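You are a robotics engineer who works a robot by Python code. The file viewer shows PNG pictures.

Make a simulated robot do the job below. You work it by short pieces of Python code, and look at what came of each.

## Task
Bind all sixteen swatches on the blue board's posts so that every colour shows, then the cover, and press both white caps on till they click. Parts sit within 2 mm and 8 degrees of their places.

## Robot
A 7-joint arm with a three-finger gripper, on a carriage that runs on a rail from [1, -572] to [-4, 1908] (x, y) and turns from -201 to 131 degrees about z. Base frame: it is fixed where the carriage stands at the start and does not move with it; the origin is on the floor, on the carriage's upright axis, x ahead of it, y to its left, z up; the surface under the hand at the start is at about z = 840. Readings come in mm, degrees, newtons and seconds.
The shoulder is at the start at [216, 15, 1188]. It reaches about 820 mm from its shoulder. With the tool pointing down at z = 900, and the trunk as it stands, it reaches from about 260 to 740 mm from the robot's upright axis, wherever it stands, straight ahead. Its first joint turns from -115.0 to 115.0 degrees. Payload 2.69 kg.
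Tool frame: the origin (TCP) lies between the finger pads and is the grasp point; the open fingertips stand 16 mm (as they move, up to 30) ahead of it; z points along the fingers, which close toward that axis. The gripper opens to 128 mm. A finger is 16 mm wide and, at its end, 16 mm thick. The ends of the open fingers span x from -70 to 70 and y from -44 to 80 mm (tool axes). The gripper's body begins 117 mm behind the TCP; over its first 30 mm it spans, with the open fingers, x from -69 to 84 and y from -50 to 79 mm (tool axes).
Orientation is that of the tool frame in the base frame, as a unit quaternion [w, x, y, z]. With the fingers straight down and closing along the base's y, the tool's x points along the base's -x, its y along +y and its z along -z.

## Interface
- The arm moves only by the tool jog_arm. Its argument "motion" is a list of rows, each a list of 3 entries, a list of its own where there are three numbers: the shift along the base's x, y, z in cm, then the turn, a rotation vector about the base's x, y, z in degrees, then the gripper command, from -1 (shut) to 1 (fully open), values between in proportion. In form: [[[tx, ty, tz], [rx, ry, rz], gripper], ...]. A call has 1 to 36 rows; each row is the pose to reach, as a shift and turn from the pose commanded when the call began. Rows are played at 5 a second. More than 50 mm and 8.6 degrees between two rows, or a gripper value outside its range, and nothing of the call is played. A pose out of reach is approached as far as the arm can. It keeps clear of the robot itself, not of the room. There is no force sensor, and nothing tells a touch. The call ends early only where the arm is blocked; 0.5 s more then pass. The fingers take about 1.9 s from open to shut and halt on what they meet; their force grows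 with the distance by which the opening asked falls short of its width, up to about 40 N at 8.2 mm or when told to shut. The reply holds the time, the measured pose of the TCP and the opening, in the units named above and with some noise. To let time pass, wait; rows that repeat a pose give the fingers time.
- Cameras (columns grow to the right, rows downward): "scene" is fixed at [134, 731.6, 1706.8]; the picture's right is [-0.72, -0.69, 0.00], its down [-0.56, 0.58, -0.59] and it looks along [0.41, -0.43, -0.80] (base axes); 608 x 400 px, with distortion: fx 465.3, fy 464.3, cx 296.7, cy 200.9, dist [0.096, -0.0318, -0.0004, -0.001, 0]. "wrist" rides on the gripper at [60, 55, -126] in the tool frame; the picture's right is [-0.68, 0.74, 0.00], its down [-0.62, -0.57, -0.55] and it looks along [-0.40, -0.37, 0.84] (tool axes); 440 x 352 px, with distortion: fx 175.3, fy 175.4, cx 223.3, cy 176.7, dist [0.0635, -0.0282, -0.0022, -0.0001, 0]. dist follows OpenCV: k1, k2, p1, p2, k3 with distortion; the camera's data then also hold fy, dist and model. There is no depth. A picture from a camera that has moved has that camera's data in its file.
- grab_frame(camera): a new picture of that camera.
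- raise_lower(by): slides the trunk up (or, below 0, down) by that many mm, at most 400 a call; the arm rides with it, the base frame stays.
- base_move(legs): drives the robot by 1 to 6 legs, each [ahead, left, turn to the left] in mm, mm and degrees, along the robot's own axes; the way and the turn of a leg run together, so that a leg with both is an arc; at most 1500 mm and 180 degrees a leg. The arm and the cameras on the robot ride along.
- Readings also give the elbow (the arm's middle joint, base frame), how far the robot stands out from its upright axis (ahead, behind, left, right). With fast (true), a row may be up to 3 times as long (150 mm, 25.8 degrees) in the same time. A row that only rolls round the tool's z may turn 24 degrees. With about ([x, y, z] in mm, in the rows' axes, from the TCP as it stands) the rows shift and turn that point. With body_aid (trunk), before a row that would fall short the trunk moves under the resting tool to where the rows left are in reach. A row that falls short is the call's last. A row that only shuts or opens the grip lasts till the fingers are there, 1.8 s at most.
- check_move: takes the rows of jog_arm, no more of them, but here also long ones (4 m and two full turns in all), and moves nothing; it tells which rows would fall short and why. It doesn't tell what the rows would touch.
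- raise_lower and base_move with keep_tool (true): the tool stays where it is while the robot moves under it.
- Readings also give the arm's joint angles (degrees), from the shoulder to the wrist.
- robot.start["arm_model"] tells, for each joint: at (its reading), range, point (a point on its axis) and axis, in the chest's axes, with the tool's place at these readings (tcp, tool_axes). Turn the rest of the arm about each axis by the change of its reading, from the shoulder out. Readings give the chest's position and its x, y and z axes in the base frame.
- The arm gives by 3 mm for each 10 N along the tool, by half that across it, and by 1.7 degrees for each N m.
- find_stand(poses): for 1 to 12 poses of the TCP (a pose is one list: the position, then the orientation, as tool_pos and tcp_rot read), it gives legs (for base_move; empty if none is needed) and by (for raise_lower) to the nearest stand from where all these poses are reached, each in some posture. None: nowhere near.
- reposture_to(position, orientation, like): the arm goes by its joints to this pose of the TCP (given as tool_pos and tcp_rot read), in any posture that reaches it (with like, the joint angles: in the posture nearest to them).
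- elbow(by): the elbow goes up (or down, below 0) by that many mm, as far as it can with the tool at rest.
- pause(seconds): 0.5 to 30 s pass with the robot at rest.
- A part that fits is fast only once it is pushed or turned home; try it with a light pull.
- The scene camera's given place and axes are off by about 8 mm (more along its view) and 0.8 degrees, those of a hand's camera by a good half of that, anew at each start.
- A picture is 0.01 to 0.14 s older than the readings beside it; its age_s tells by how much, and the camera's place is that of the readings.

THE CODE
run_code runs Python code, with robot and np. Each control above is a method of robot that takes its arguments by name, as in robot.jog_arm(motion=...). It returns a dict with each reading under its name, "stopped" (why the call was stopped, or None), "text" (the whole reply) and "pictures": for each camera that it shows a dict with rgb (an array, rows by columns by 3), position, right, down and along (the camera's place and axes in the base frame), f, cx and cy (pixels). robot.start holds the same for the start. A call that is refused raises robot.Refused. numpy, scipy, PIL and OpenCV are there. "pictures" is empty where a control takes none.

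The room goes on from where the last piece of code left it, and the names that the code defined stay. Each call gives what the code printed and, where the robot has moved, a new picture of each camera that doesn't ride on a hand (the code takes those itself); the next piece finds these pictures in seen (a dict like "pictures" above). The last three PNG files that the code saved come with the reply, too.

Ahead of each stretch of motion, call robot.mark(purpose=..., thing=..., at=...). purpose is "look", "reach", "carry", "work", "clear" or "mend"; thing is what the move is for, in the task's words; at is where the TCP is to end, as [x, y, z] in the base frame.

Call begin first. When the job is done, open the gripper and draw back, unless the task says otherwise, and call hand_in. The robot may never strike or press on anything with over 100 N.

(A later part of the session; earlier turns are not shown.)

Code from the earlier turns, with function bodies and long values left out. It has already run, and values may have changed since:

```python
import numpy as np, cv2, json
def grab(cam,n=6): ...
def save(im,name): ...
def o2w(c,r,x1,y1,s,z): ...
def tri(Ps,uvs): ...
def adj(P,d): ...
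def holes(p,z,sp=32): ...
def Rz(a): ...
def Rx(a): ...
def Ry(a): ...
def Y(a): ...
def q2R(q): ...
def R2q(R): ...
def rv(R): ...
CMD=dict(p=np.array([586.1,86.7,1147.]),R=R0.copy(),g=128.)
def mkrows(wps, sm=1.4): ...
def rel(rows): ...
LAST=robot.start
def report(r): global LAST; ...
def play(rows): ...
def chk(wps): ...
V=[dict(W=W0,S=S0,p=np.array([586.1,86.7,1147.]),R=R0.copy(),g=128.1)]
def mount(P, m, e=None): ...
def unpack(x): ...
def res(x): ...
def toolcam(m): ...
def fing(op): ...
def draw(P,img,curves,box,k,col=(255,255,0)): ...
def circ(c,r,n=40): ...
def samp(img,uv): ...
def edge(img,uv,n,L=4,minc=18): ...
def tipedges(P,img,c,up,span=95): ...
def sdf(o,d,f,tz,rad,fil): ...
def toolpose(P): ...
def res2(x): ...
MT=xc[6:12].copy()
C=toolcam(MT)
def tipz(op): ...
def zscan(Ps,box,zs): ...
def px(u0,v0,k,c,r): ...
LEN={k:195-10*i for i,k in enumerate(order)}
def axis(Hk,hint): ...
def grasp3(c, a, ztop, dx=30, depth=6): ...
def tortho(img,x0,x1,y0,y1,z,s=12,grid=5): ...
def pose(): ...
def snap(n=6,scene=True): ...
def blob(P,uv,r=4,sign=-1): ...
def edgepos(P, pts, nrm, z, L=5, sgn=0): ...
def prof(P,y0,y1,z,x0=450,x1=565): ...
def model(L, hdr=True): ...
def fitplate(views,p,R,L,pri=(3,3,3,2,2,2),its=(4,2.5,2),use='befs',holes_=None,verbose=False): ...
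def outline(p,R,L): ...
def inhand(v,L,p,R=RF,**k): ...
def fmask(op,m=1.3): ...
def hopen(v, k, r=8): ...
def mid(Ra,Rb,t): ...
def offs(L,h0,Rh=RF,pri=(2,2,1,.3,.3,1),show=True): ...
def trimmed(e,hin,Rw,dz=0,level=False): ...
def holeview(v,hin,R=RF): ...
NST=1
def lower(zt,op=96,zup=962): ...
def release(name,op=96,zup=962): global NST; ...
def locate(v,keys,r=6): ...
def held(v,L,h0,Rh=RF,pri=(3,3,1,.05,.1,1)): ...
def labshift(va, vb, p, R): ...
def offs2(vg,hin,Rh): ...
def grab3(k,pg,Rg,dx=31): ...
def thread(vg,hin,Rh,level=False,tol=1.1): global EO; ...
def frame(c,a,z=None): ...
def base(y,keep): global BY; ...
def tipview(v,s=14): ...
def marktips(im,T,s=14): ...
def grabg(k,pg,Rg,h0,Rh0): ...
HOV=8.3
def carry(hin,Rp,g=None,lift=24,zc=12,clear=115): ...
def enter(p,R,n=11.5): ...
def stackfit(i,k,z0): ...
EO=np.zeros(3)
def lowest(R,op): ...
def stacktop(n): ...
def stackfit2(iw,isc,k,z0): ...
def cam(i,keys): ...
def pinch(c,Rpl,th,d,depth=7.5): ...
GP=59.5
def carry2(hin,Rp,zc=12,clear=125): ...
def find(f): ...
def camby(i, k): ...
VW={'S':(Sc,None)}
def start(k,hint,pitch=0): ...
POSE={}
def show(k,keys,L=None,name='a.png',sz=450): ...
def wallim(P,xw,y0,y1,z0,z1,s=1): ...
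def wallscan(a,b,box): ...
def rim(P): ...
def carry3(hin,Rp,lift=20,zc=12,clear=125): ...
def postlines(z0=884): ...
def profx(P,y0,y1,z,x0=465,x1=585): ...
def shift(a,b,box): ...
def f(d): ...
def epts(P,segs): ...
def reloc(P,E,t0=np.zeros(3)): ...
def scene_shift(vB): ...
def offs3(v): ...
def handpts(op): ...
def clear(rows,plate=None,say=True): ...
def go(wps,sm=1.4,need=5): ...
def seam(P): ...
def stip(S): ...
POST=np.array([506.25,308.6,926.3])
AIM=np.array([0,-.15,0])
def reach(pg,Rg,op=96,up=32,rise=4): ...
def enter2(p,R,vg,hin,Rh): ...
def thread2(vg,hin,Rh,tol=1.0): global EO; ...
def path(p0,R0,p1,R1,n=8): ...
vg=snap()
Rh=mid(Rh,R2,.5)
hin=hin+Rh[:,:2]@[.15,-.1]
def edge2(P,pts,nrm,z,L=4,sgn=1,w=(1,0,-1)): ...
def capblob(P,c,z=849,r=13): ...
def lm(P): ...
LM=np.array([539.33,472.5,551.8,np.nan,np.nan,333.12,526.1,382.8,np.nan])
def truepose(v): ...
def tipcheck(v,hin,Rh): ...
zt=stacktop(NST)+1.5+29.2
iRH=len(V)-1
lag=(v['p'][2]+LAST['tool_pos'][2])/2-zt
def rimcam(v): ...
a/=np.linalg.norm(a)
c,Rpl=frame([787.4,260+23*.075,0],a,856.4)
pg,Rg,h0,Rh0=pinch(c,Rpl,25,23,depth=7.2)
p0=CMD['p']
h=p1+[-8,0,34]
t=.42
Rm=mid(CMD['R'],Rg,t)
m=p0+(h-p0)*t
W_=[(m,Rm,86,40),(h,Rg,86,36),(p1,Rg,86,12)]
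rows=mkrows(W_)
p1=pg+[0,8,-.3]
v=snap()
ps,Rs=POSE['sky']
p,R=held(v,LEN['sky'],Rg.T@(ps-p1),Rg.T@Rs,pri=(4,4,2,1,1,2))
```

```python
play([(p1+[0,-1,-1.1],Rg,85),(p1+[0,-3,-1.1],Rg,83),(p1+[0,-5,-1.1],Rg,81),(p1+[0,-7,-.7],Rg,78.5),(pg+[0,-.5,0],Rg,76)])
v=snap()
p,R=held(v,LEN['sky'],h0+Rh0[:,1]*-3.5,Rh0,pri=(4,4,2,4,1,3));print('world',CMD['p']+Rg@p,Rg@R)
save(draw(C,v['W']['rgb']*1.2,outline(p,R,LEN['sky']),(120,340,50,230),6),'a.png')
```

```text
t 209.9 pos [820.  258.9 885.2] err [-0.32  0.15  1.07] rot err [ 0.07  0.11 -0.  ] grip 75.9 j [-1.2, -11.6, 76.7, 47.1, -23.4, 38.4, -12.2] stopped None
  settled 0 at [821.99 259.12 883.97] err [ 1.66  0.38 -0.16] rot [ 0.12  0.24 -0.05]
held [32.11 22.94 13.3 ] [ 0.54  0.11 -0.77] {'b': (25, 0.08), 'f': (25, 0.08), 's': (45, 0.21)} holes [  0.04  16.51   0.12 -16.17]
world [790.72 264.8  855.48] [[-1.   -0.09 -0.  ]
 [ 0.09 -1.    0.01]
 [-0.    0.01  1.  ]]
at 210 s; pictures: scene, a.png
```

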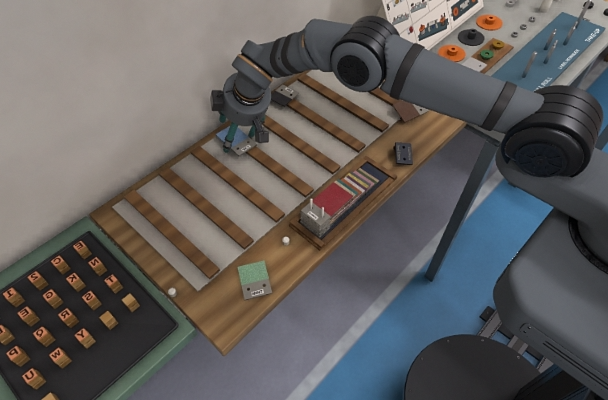

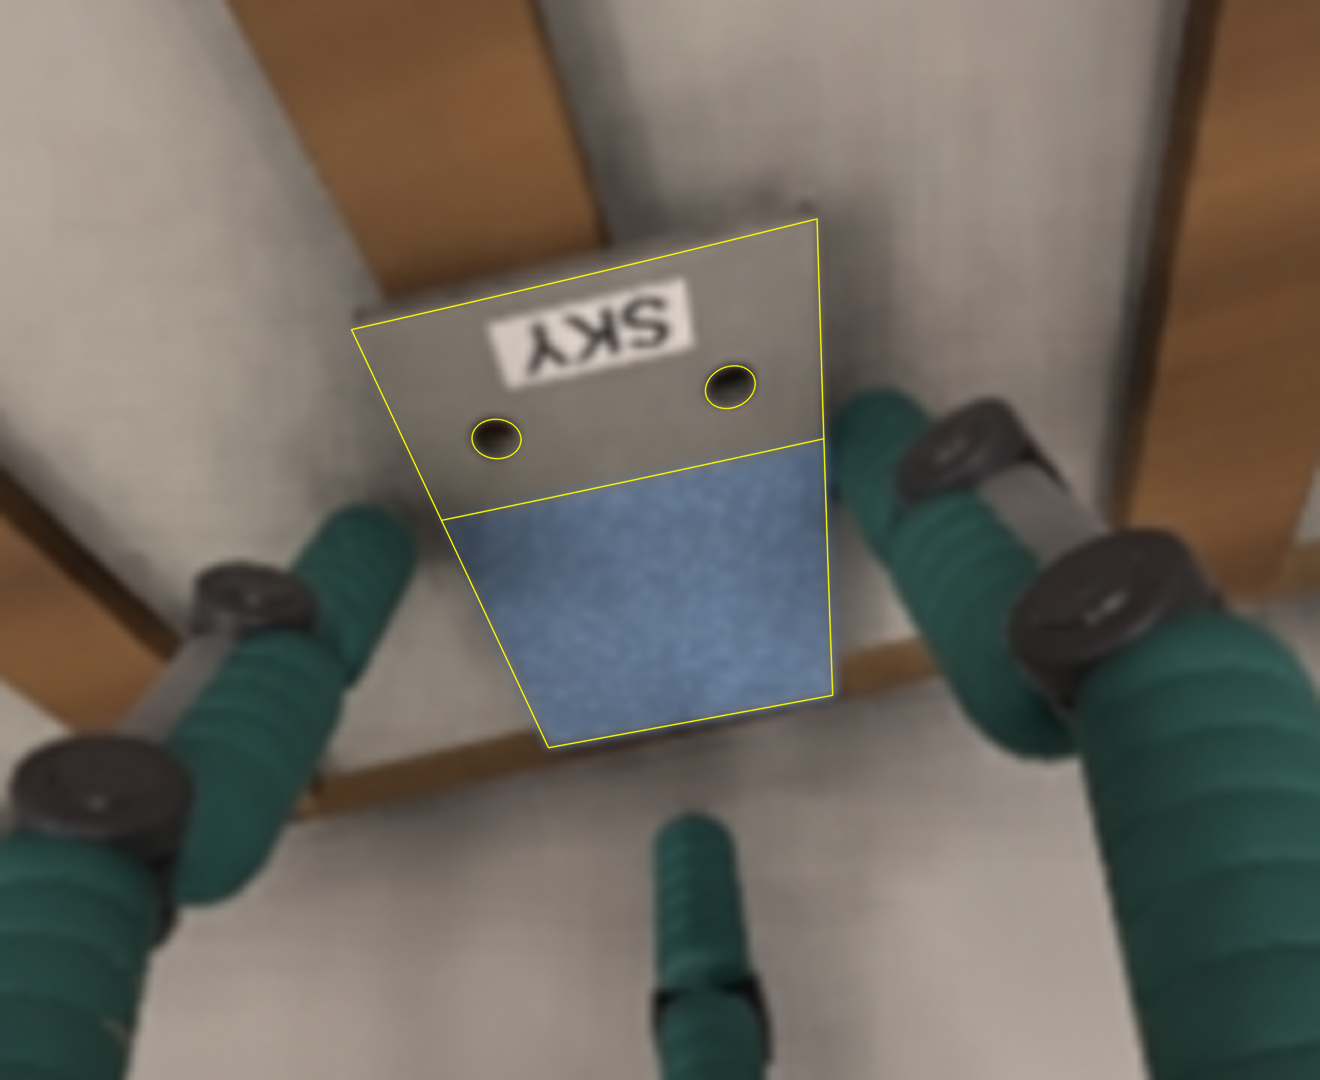

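```python
play([(CMD['p'],Rg,GP)]);assert 64<LAST['grip_width']<69
vg=snap();hi=p-Rh0[:,1]*(Rh0[:,1]@(p-h0))
hin,Rh=held(vg,LEN['sky'],hi,Rh0,pri=(3,3,1.5,.5,.3,2));print('world',CMD['p']+Rg@hin,'plate axes',Rh0.T@(hin-h0))
save(draw(C,vg['W']['rgb']*1.2,outline(hin,Rh,LEN['sky']),(120,340,50,230),6),'a.png')
```

```text
t 210.7 pos [820.  259.  885.2] err [-0.32  0.25  1.07] rot err [ 0.07  0.11 -0.  ] grip 66.6 j [-1.2, -11.7, 76.7, 47.2, -23.4, 38.4, -12.2] stopped None
  settled 0 at [821.91 259.25 884.  ] err [ 1.59  0.5  -0.13] rot [ 0.12  0.23 -0.03]
held [32.5  19.38 13.7 ] [ 0.38 -0.07 -1.68] {'b': (24, 0.11), 'f': (25, 0.07), 's': (34, 0.16)} holes [ -0.1   16.37   0.06 -15.91]
world [791.94 261.42 855.73] plate axes [-4.51 -0.54 -0.67]
at 211 s; pictures: scene, a.png
```

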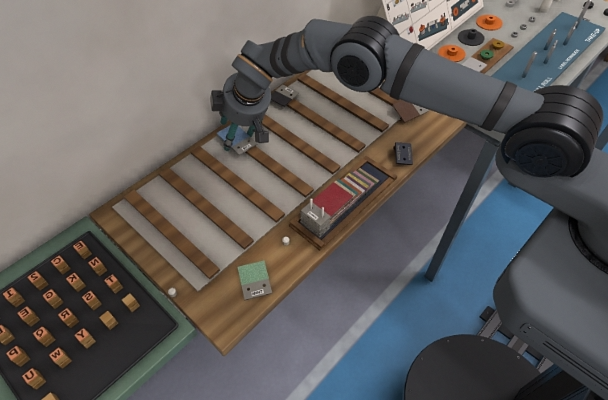

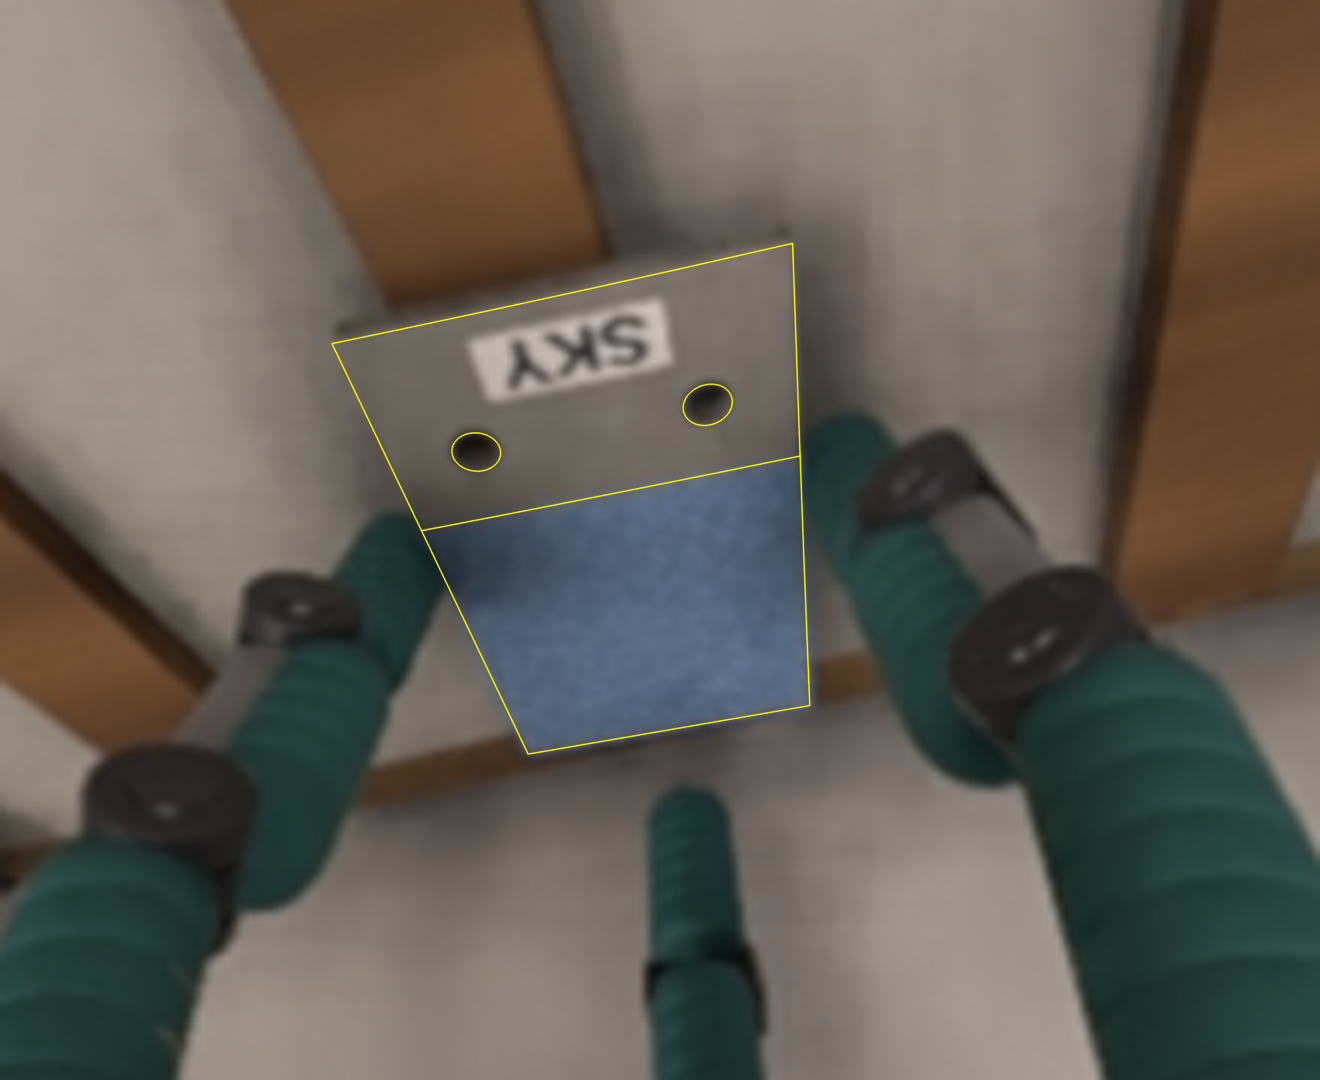

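```python
Rp=Rz(90)@Rh.T;tg=POST+[0,0,HOV]-Rp@hin+EO
robot.mark(purpose='carry',thing='sky swatch',at=[round(x) for x in tg])
carry3(hin,Rp)
e,Rw=offs2(vg,hin,Rh)
save(tipcheck(V[-1],hin,Rh),'b.png')
h2,R2=held(V[-1],LEN['sky'],hin,Rh,pri=(3,3,1,.5,.3,2))
save(draw(C,V[-1]['W']['rgb']*1.2,outline(h2,R2,LEN['sky']),(120,340,0,230),5),'a.png')
```

```text
clearance {'post': 17.2, 'stack': 29.2, 'wall': 20.0, 'low': 846.6}
t 214.3 pos [505.9 281.1 961.9] err [-0.43  1.32 -1.14] rot err [0.16 0.33 0.01] grip 66.6 j [-6.5, -32.0, 41.9, 106.8, -41.7, 58.4, 101.9] stopped None
  settled 0 at [507.31 280.48 964.04] err [0.98 0.7  0.99] rot [0.24 0.19 0.15]
   marks x [0.24 0.27 0.33  nan] y [-0.31   nan]
label shift [0.11 0.04] offset [-0.15  0.9   9.41] plate turn [0.24 0.19 0.15]
   marks x [0.24 0.27 0.33  nan] y [-0.31   nan]
held [32.56 19.47 13.46] [-0.26  0.64  0.27] {'b': (24, 0.17), 'f': (25, 0.15), 's': (42, 0.11)} holes [ -0.82  16.82  -0.75 -16.15]
at 214 s; pictures: scene, b.png, a.png
```

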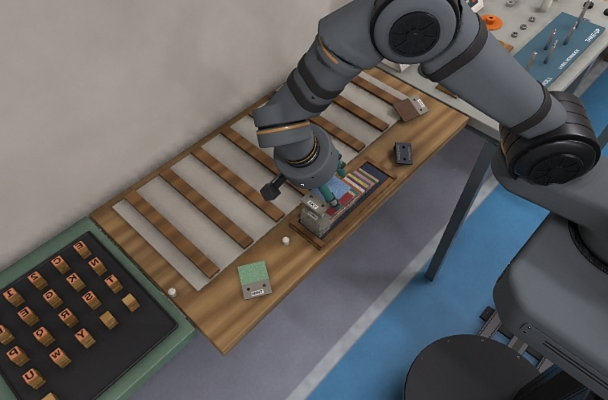

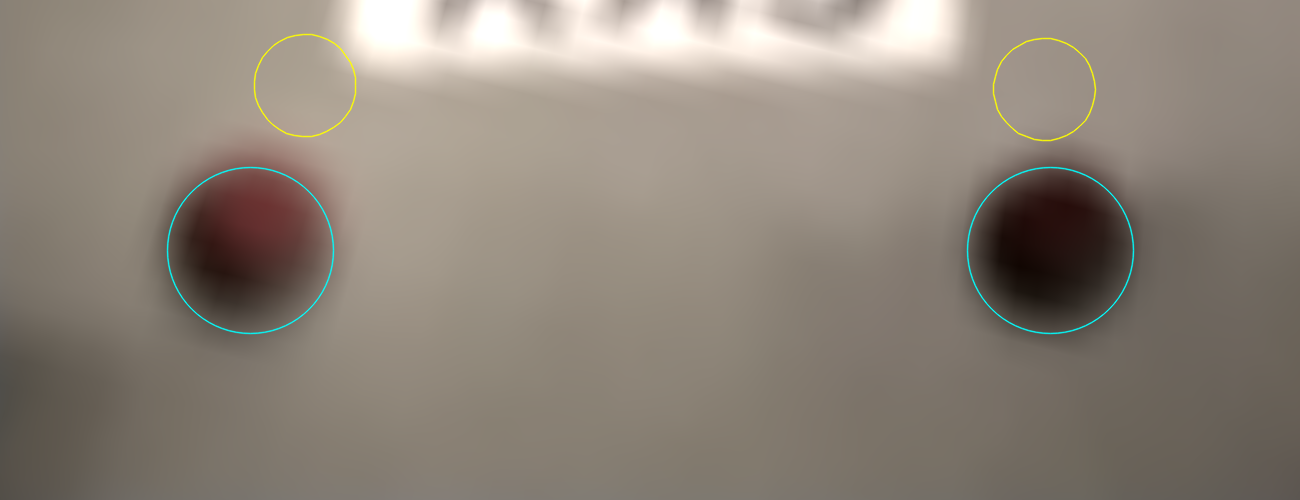

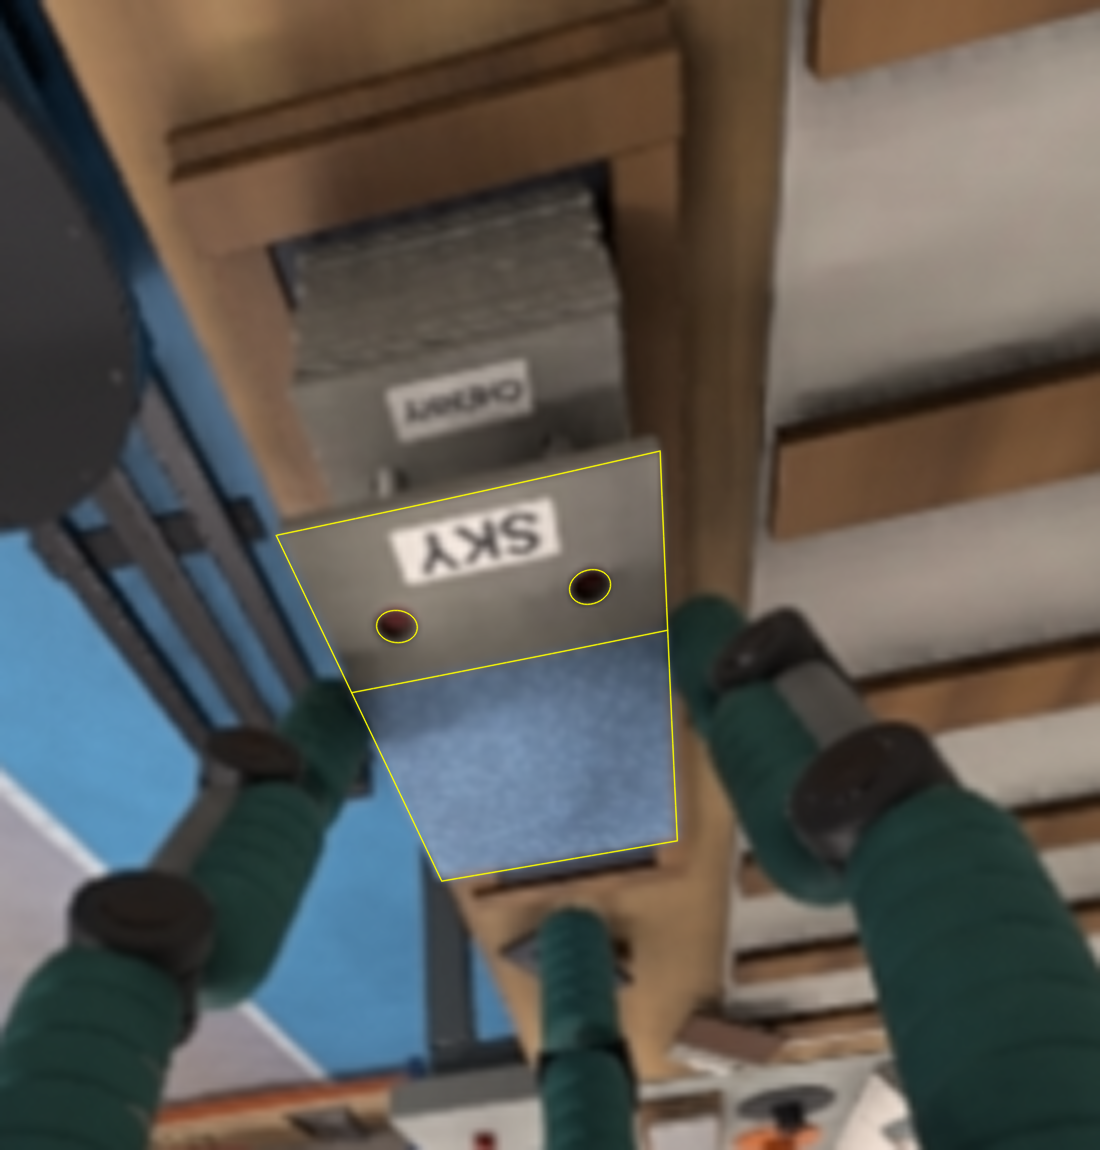

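```python
def truepose(v):
    z=(v['p'][2]+v['cmd']['p'][2]*2+v.get('tz',v['p'][2]))/4
    if abs(z-v['p'][2])>1.8: z=(v['p'][2]+v.get('tz',v['p'][2]))/2
    dz=np.r_[0,0,z-v['p'][2]]
    d=lm(adj(mount(v['W'],MT),np.r_[dz,0,0,0]))-LM;xs=d[[0,1,2,6]];ex=np.nanmedian(xs);xs=xs[abs(xs-ex)<.8]
    print('   marks x',d[[0,1,2,6]],'y',d[[5,7]]);return v['p']+dz-[xs.mean(),d[5],0],v['R']
def snap(n=6,scene=True):
    p,R,i=pose()
    v=dict(W=grab('wrist',n),p=p,R=R,g=LAST['grip_width'],cmd=dict(CMD),tz=LAST['tool_pos'][2])
    if scene: v['S']=grab('scene',n)
    V.append(v);print('  settled',i,'at',p,'err',p-CMD['p'],'rot',rv(R@CMD['R'].T));return v
def settle(vg,hin,Rh,tol=.65,gap=6.0,off=None):
    off=off or offs2
    for i in range(4):
        e,Rw=off(vg,hin,Rh);assert np.linalg.norm(e[:2])<5
        p,Rn=trimmed(e,hin,Rw);ang=np.linalg.norm(rv(Rn@CMD['R'].T))
        if e[2]<gap+1 and np.linalg.norm((e-AIM)[:2])<tol and ang<.9: return e,Rw
        if ang<.5: Rn=CMD['R'];p=CMD['p']+(AIM-e)*[1,1,0]
        if i: p=CMD['p']+(p-CMD['p'])*.8
        p[2]=CMD['p'][2]-(max(e[2]-gap,0) if i==0 else 0);play([(p,Rn,CMD['g'])])
    raise RuntimeError('not settled')
def enter3(e,vg,hin,Rh,to=.3):
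    p=CMD['p']+(AIM-e)*[.5,.5,0];R=CMD['R'];g=CMD['g'];n=e[2]-to
    play([(p+[0,0,-z*n],R,g) for z in (.25,.55,.8,1)])
    v=snap();s=labshift(vg,v,hin,Rh);print('label shift',s,'z lag',(v['p'][2]+v['tz'])/2-CMD['p'][2]);save(np.vstack([tipcheck(V[-2],hin,Rh),tipcheck(V[-1],hin,Rh)]),'b.png');return np.linalg.norm(s)
e,Rw=settle(vg,hin,Rh)
enter3(e,vg,hin,Rh)
```

```text
settled 0 at [507.31 280.48 964.04] err [0.98 0.7  0.99] rot [0.24 0.19 0.15]
   marks x [0.18 0.48 0.14  nan] y [0.05  nan]
label shift [0.11 0.04] offset [-0.14  0.54  8.38] plate turn [0.24 0.19 0.15]
t 214.7 pos [504.2 280.6 961.5] err [-2.27  1.51  0.84] rot err [0.26 0.28 0.02] grip 66.6 j [-6.4, -32.1, 42.1, 107.1, -41.7, 57.8, 102.4] stopped None
  settled 0 at [506.29 277.88 960.32] err [-0.18 -1.22 -0.35] rot [0.1  0.08 0.2 ]
   marks x [-0.31  0.58  0.22   nan] y [-1.93   nan]
label shift [0.11 0.04] offset [-1.02 -0.17  6.09] plate turn [0.1  0.08 0.2 ]
t 215.2 pos [506.2 280.2 959.6] err [-1.08  1.1  -1.06] rot err [0.09 0.26 0.13] grip 66.6 j [-6.4, -32.0, 42.4, 106.7, -41.7, 57.9, 102.2] stopped None
  settled 0 at [508.03 279.79 959.83] err [ 0.75  0.69 -0.83] rot [0.1  0.21 0.18]
   marks x [0.44 0.65 0.58  nan] y [-0.03   nan]
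label shift [0.11 0.04] offset [ 0.28 -0.14  5.5 ] plate turn [0.1  0.21 0.18]
t 216.3 pos [506.6 280.2 956.1] err [-0.54  1.1   0.63] rot err [0.15 0.35 0.1 ] grip 66.6 j [-6.4, -32.1, 43.2, 106.8, -41.8, 57.0, 103.0] stopped None
  settled 0 at [507.47 280.26 955.54] err [0.33 1.16 0.07] rot [0.14 0.16 0.11]
label shift [0.11 0.04] z lag 0.353414499378232
   marks x [0.44 0.65 0.58  nan] y [-0.03   nan]
   marks x [-0.09  0.15  0.14   nan] y [0.02  nan]
at 216 s; pictures: scene, b.png
```

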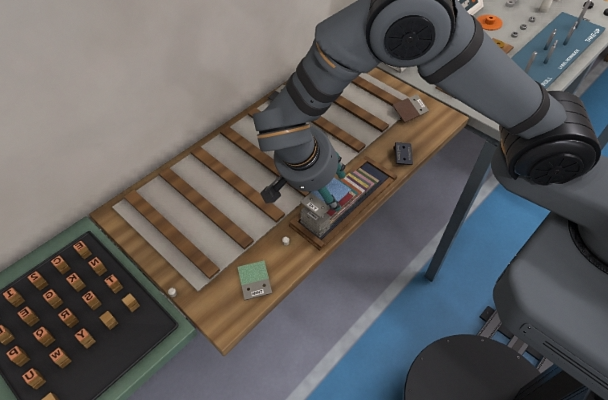

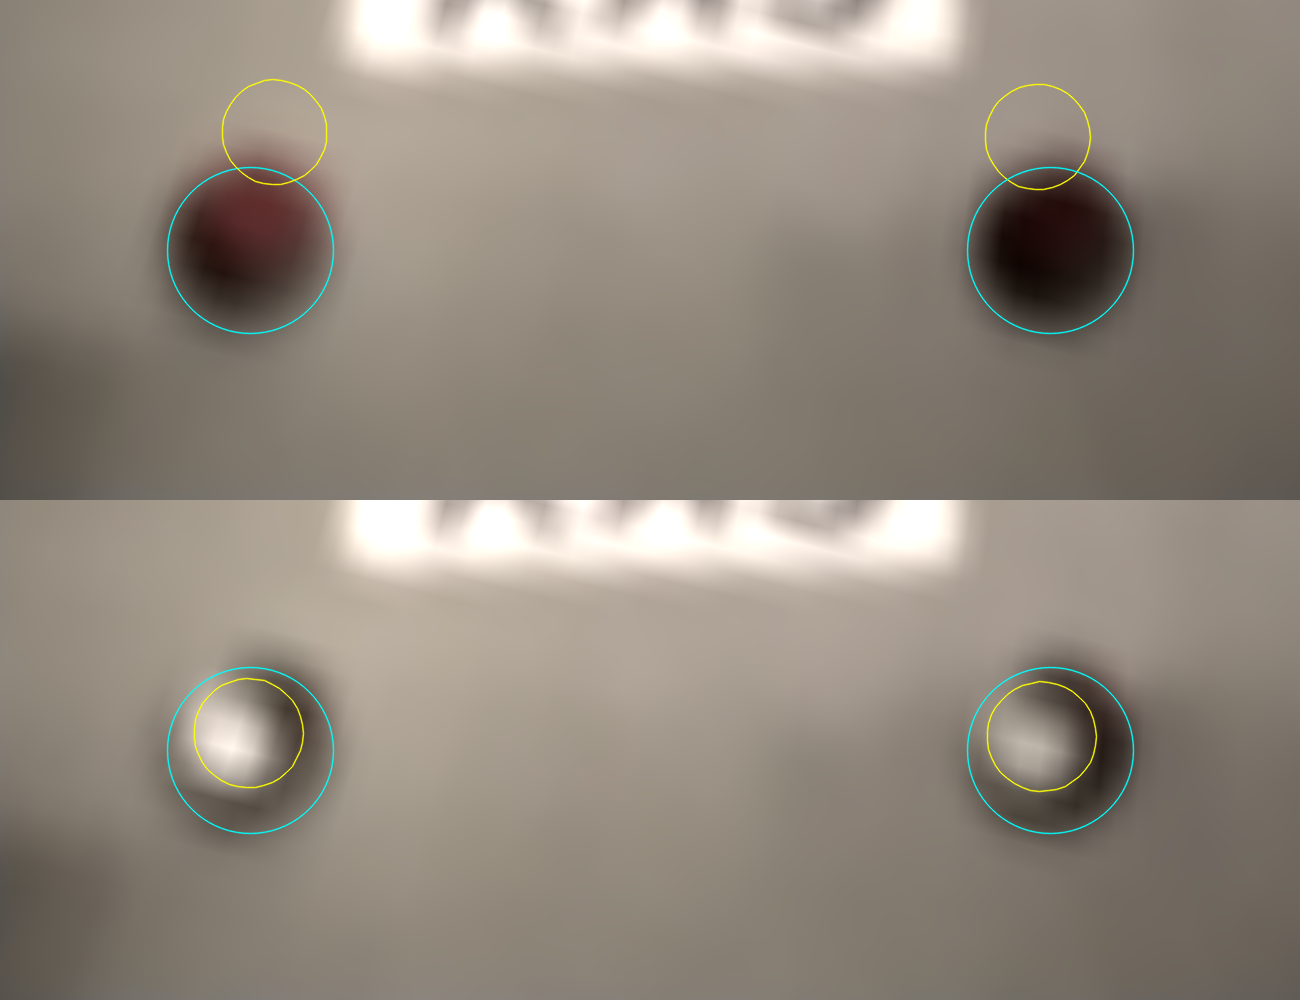

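```python
def setdown(name,dx=0,op=86,tipx=0):
    p=CMD['p'].copy();R=CMD['R'];zt=stacktop(NST)+1.5+tipx-lowest(R,67)
    robot.mark(purpose='carry',thing=name,at=[round(p[0]),round(p[1]),round(zt)])
    if p[2]-zt>12: go([(p+[dx,0,-4],R,None,8),(np.r_[p[0]+dx,p[1],zt+6],R,None,14),(np.r_[p[0]+dx,p[1],zt],R,None,8)])
    else: go([(np.r_[p[0]+dx,p[1],zt],R,None,6)])
    v=snap();lag=(v['p'][2]+v['tz'])/2-zt;s=labshift(vg,v,hin,Rh);print('lag',lag,s);assert lag<2.5 and np.linalg.norm(s)<1
    release(name,op,round(939-lowest(R,op)))
setdown('sky swatch',-.4)
print(POSE['brown']);print({k:VW[k][0]['position'].round(0) for k in VW})
save(show('brown',['S','rh','c1','cv']),'a.png')
```

```text
clearance {'post': 10.6, 'stack': 3.3, 'wall': 99.0, 'low': 897.5}
t 217.3 pos [505.8 279.8 936.1] err [-0.94  0.7   0.05] rot err [0.19 0.2  0.14] grip 66.6 j [-6.1, -32.5, 46.3, 106.6, -42.0, 53.9, 105.8] stopped None
  settled 0 at [506.77 280.11 936.72] err [0.02 1.01 0.67] rot [0.04 0.04 0.17]
lag 0.35955770556290645 [0.14 0.02]
t 218.1 pos [505.7 279.8 936. ] err [-1.04  0.7  -0.05] rot err [0.31 0.16 0.21] grip 86.0 j [-6.1, -32.5, 46.3, 106.6, -42.0, 53.9, 105.8] stopped None
clearance {'post': 17.5, 'stack': 9.7, 'wall': 99.0, 'low': 899.4}
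t 219.1 pos [506.4 280.1 976.5] err [-0.34  1.   -1.5 ] rot err [0.41 0.11 0.22] grip 86.0 j [-6.7, -31.7, 39.7, 106.9, -41.6, 60.3, 100.0] stopped None
  settled 0 at [507.23 279.64 976.47] err [ 0.48  0.54 -1.53] rot [0.35 0.11 0.2 ]
(array([ 566.16, -144.43,  853.73]), array([[-0.2 ,  0.91, -0.36],
       [-0.98, -0.22,  0.  ],
       [-0.08,  0.35,  0.93]]))
{'S': array([ 143.,  734., 1695.]), 0: array([ 528.,  138., 1278.]), 1: array([ 659.,  152., 1200.]), 2: array([ 756.,   85., 1122.]), 3: array([ 780.,   13., 1045.]), 'ch': array([691., 178., 989.]), 'sa': array([ 654.,  484., 1008.]), 'ro': array([ 570.,  294., 1007.]), 'mo': array([ 664.,  -81., 1009.]), 'ye': array([ 572.,   12., 1008.]), 'ru': array([ 571.,  202., 1008.]), 'pl': array([ 572.,  390., 1009.]), 'na': array([ 780.,   33., 1008.]), 'sl': array([ 674.,  577., 1002.]), 'c1': array([ 545.,   17., 1092.]), 'cv': array([ 548.,   53., 1090.]), 'rm': array([ 544.,  580., 1091.]), 6: array([ 697.,  166., 1095.]), 'rd': array([589., 613., 997.]), 'rh': array([ 494.,  351., 1083.]), 'rr': array([ 493.,  351., 1097.])}
at 219 s; pictures: scene, r.png, a.png
```

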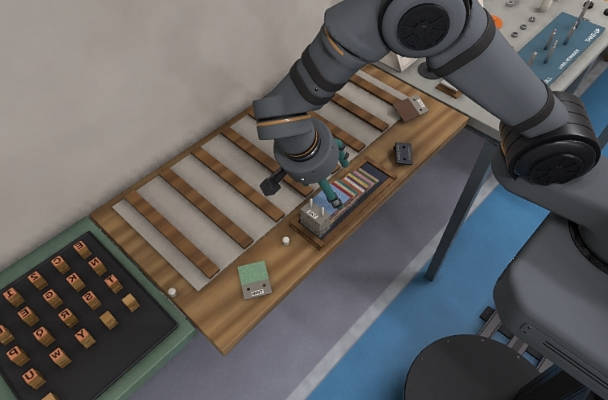

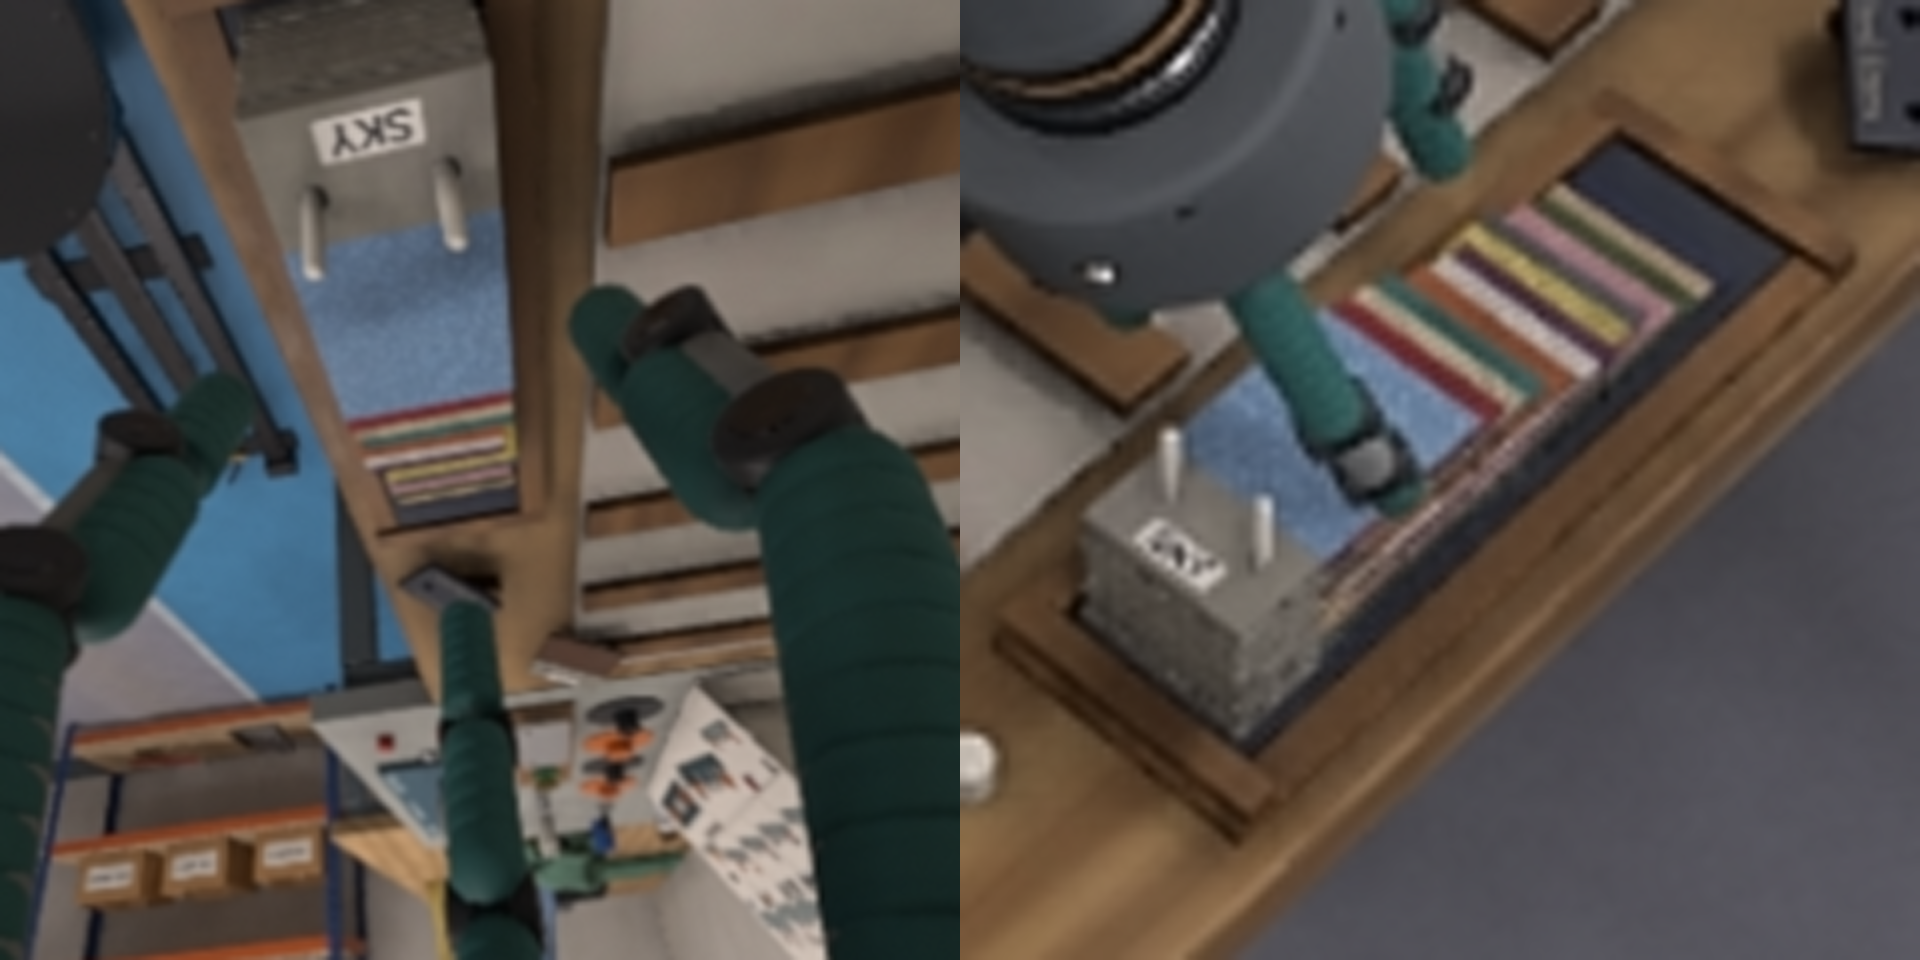

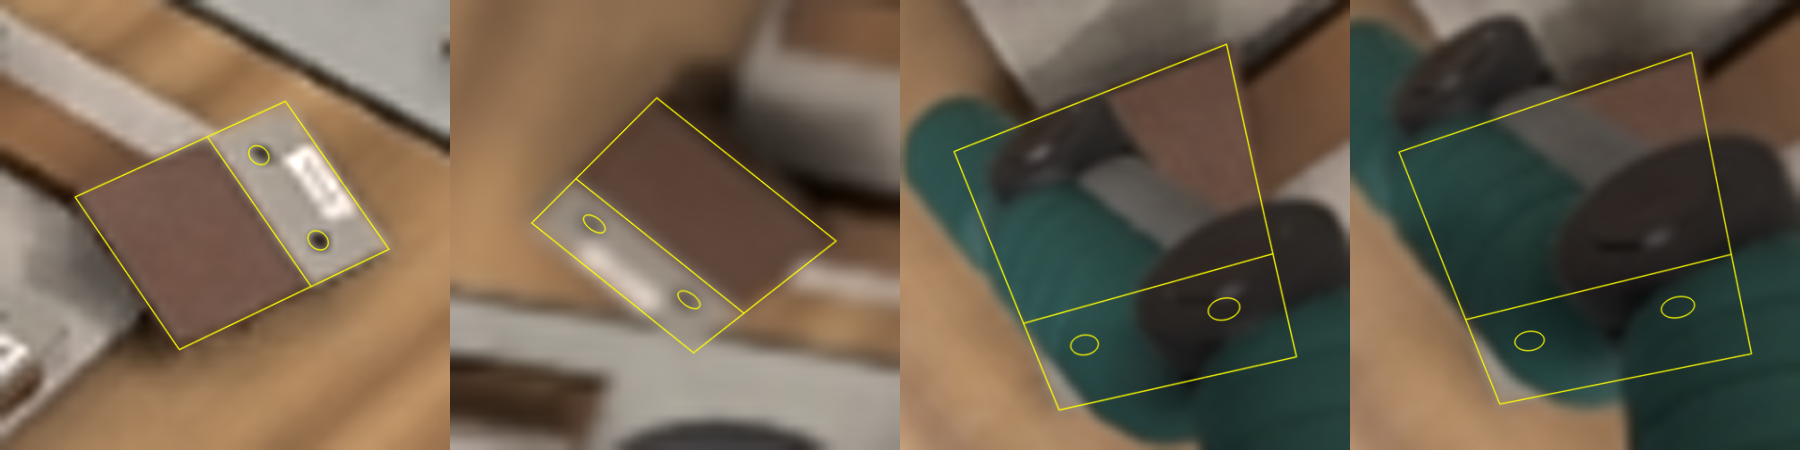

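```python
ps,Rs=POSE['brown'];ps=ps-[0,0,.9];d=25
best=None
for rr in (6,7,8,9,10):
    Rt=Rs@Rx(-rr) if abs((Rs@Rx(-rr))[2,1])<abs(Rs[2,1]) else Rs@Rx(rr)
    Rt=Rt@Ry(2)
    pg,Rg,h0,_=pinch(ps-d*Rs[:,0],Rt,0,0,depth=7)
    lo=lambda op,pp:[(circ(np.r_[f,tipz(op)],8)@Rg.T+pp)[:,2].min() for f in fing(op)]
    k=(838.4-min(lo(67,pg)))/-Rg[2,2];pg=pg-Rg[:,2]*k
    print(rr,pg,'closed',np.round(lo(67,pg),1),'open',np.round(lo(84,pg),1),'edges in tool z',[round((Rg.T@(ps-d*Rs[:,0]+28*s*Rs[:,1]-pg))[2],1) for s in (1,-1)],tipz(67))
    if rr==8: best=(pg,Rg)
pg,Rg=best;h0=Rg.T@(ps-pg);Rh0=Rg.T@Rs
for op in (84,67): print(op,[(pg+Rg@np.r_[f,tipz(op)]).round(1) for f in fing(op)])
p0=CMD['p'];h=pg-Rg[:,2]*34;t=.35;Rm=mid(CMD['R'],Rg,t);m=p0+(h-p0)*t;m[2]=935-lowest(Rm,84)
print(rv(Rg@CMD['R'].T))
W_=[(m,Rm,84,40),(h,Rg,84,36),(pg-Rg[:,2]*.8,Rg,84,12)]
rows=mkrows(W_);clear(rows);chk([(r[0],r[1]) for r in rows]+[(pg,Rg)])
```

```text
6 [ 568.86 -101.07  879.68] closed [838.4 856.5 854.4] open [838.  859.8 857.2] edges in tool z [np.float64(20.6), np.float64(26.4)] 28.847071709039348
7 [ 569.44 -101.11  879.08] closed [838.4 855.3 853.8] open [838.2 858.5 856.7] edges in tool z [np.float64(19.4), np.float64(26.2)] 28.847071709039348
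8 [ 570.   -101.15  878.47] closed [838.4 854.1 853.2] open [838.3 857.2 856.1] edges in tool z [np.float64(18.2), np.float64(26.0)] 28.847071709039348
9 [ 570.54 -101.19  877.85] closed [838.4 852.9 852.6] open [838.4 855.8 855.5] edges in tool z [np.float64(17.0), np.float64(25.7)] 28.847071709039348
10 [ 571.06 -101.22  877.21] closed [838.4 851.6 852. ] open [838.5 854.5 854.9] edges in tool z [np.float64(15.8), np.float64(25.5)] 28.847071709039348
84 [array([ 530.3, -114.6,  840.2]), array([ 612.7, -133.1,  859.1]), array([586. , -50.7, 858. ])]
67 [array([ 538.6, -111.9,  840.4]), array([ 607. , -127.2,  856. ]), array([584.8, -58.9, 855.1])]
[-15.85  28.16 160.77]
clearance {'post': 26.4, 'stack': 36.6, 'wall': 99.0, 'low': 839.1}
every row is in reach
at 219 s; pictures: scene
```

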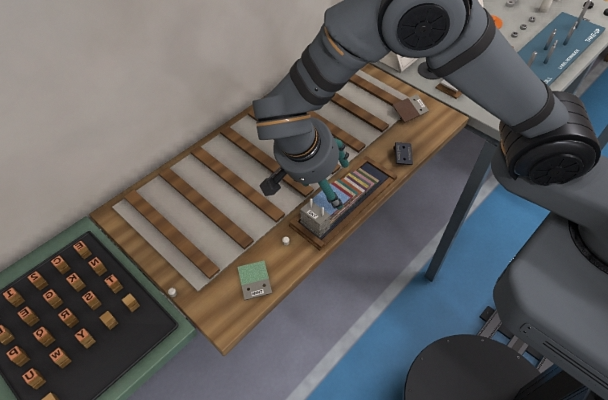

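```python
d=27;rr=8.5;Rt=Rs@Rx(-rr) if abs((Rs@Rx(-rr))[2,1])<abs(Rs[2,1]) else Rs@Rx(rr);Rt=Rt@Ry(2)
pg,Rg,h0,_=pinch(ps-d*Rs[:,0],Rt,0,0,depth=7);pg=pg-Rg[:,2]*(838.3-min(lo(67,pg)))/-Rg[2,2]
h0=Rg.T@(ps-pg);Rh0=Rg.T@Rs
p0=CMD['p'];h=pg-Rg[:,2]*34;t=.35;Rm=mid(CMD['R'],Rg,t);m=p0+(h-p0)*t;m[2]=935-lowest(Rm,84)
robot.mark(purpose='reach',thing='brown swatch',at=[round(x) for x in pg])
go([(m,Rm,84,40),(h,Rg,84,36),(pg,Rg,84,12)])
v=snap()
p,R=held(v,LEN['brown'],h0,Rh0,pri=(4,4,2,1,1,2));print('off',Rh0.T@(p-h0),'low edge z',(p-d*R[:,0]-28*R[:,1])[2],(p-d*R[:,0]+28*R[:,1])[2])
save(draw(C,v['W']['rgb']*1.2,outline(p,R,LEN['brown']),(0,440,0,352),3),'a.png')
```

```text
clearance {'post': 26.4, 'stack': 36.5, 'wall': 99.0, 'low': 838.3}
t 224.2 pos [569.4 -98.3 879.4] err [-1.34  0.9   1.34] rot err [-0.37 -0.08 -0.03] grip 84.1 j [62.8, -43.8, 55.2, 97.7, -148.8, -20.0, 34.1] stopped None
  settled 0 at [569.9  -99.5  879.09] err [-0.84 -0.3   1.03] rot [-0.21  0.03 -0.06]
held [42.8  23.5  22.05] [-1.19 -0.46 -1.03] {'b': (25, 0.1), 'e': (25, 0.12), 'f': (23, 0.09), 's': (29, 0.1)} holes [  0.23  15.78   0.48 -16.32]
off [ 0.98  0.8  -1.73] low edge z 26.720498486200004 19.564508262661537
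at 224 s; pictures: scene, a.png
```

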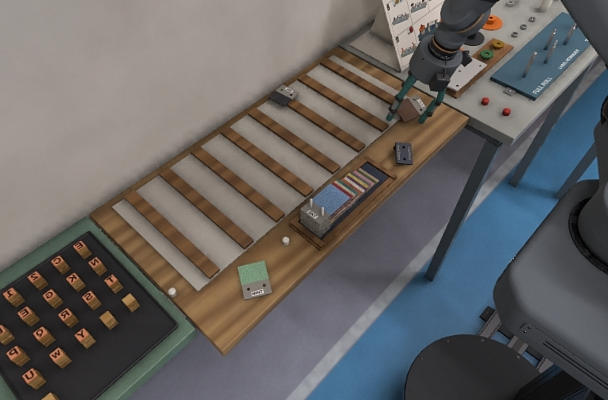

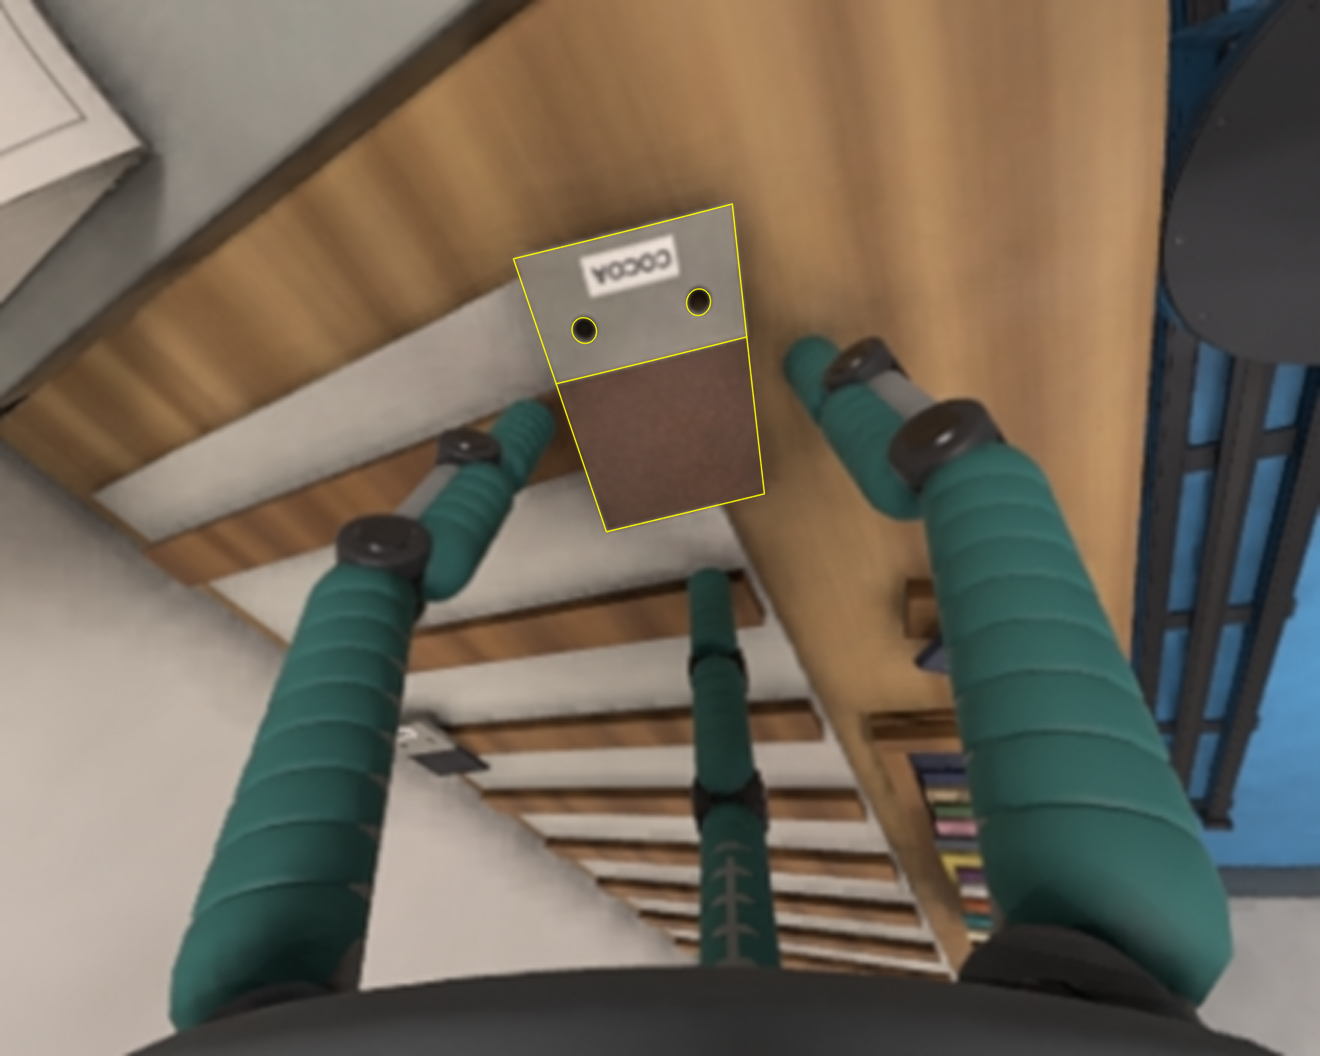

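```python
bb=Rt[:,1]*[1,1,0];play([(pg+1.5*bb,Rg,80),(pg+1.5*bb,Rg,GP)]);print(LAST['grip_width']);assert 63<LAST['grip_width']<69
vg=snap();hi=p-R[:,1]*(R[:,1]@(p-h0))
hin,Rh=held(vg,LEN['brown'],hi,R,pri=(3,3,2,3,2,2));print('low edge z',(hin-d*Rh[:,0]-28*Rh[:,1])[2],(hin-d*Rh[:,0]+28*Rh[:,1])[2])
save(draw(C,vg['W']['rgb']*1.2,outline(hin,Rh,LEN['brown']),(120,340,50,230),6),'a.png')
```

```text
t 225.9 pos [ 568.6 -100.2  880.5] err [-3.57 -0.68  2.44] rot err [-0.16  0.37 -0.24] grip 66.7 j [61.8, -42.5, 55.2, 97.7, -149.8, -20.4, 35.4] stopped None
66.7
  settled 0 at [568.81 -98.28 879.39] err [-3.36  1.25  1.33] rot [-0.2   0.43 -0.25]
held [40.76 22.48 22.2 ] [-0.52 -0.16  3.21] {'b': (25, 0.05), 'e': (25, 0.17), 'f': (23, 0.07), 's': (31, 0.12)} holes [  0.34  15.59   0.19 -16.29]
low edge z 26.807748832621392 20.29421884345342
at 226 s; pictures: scene, a.png
```

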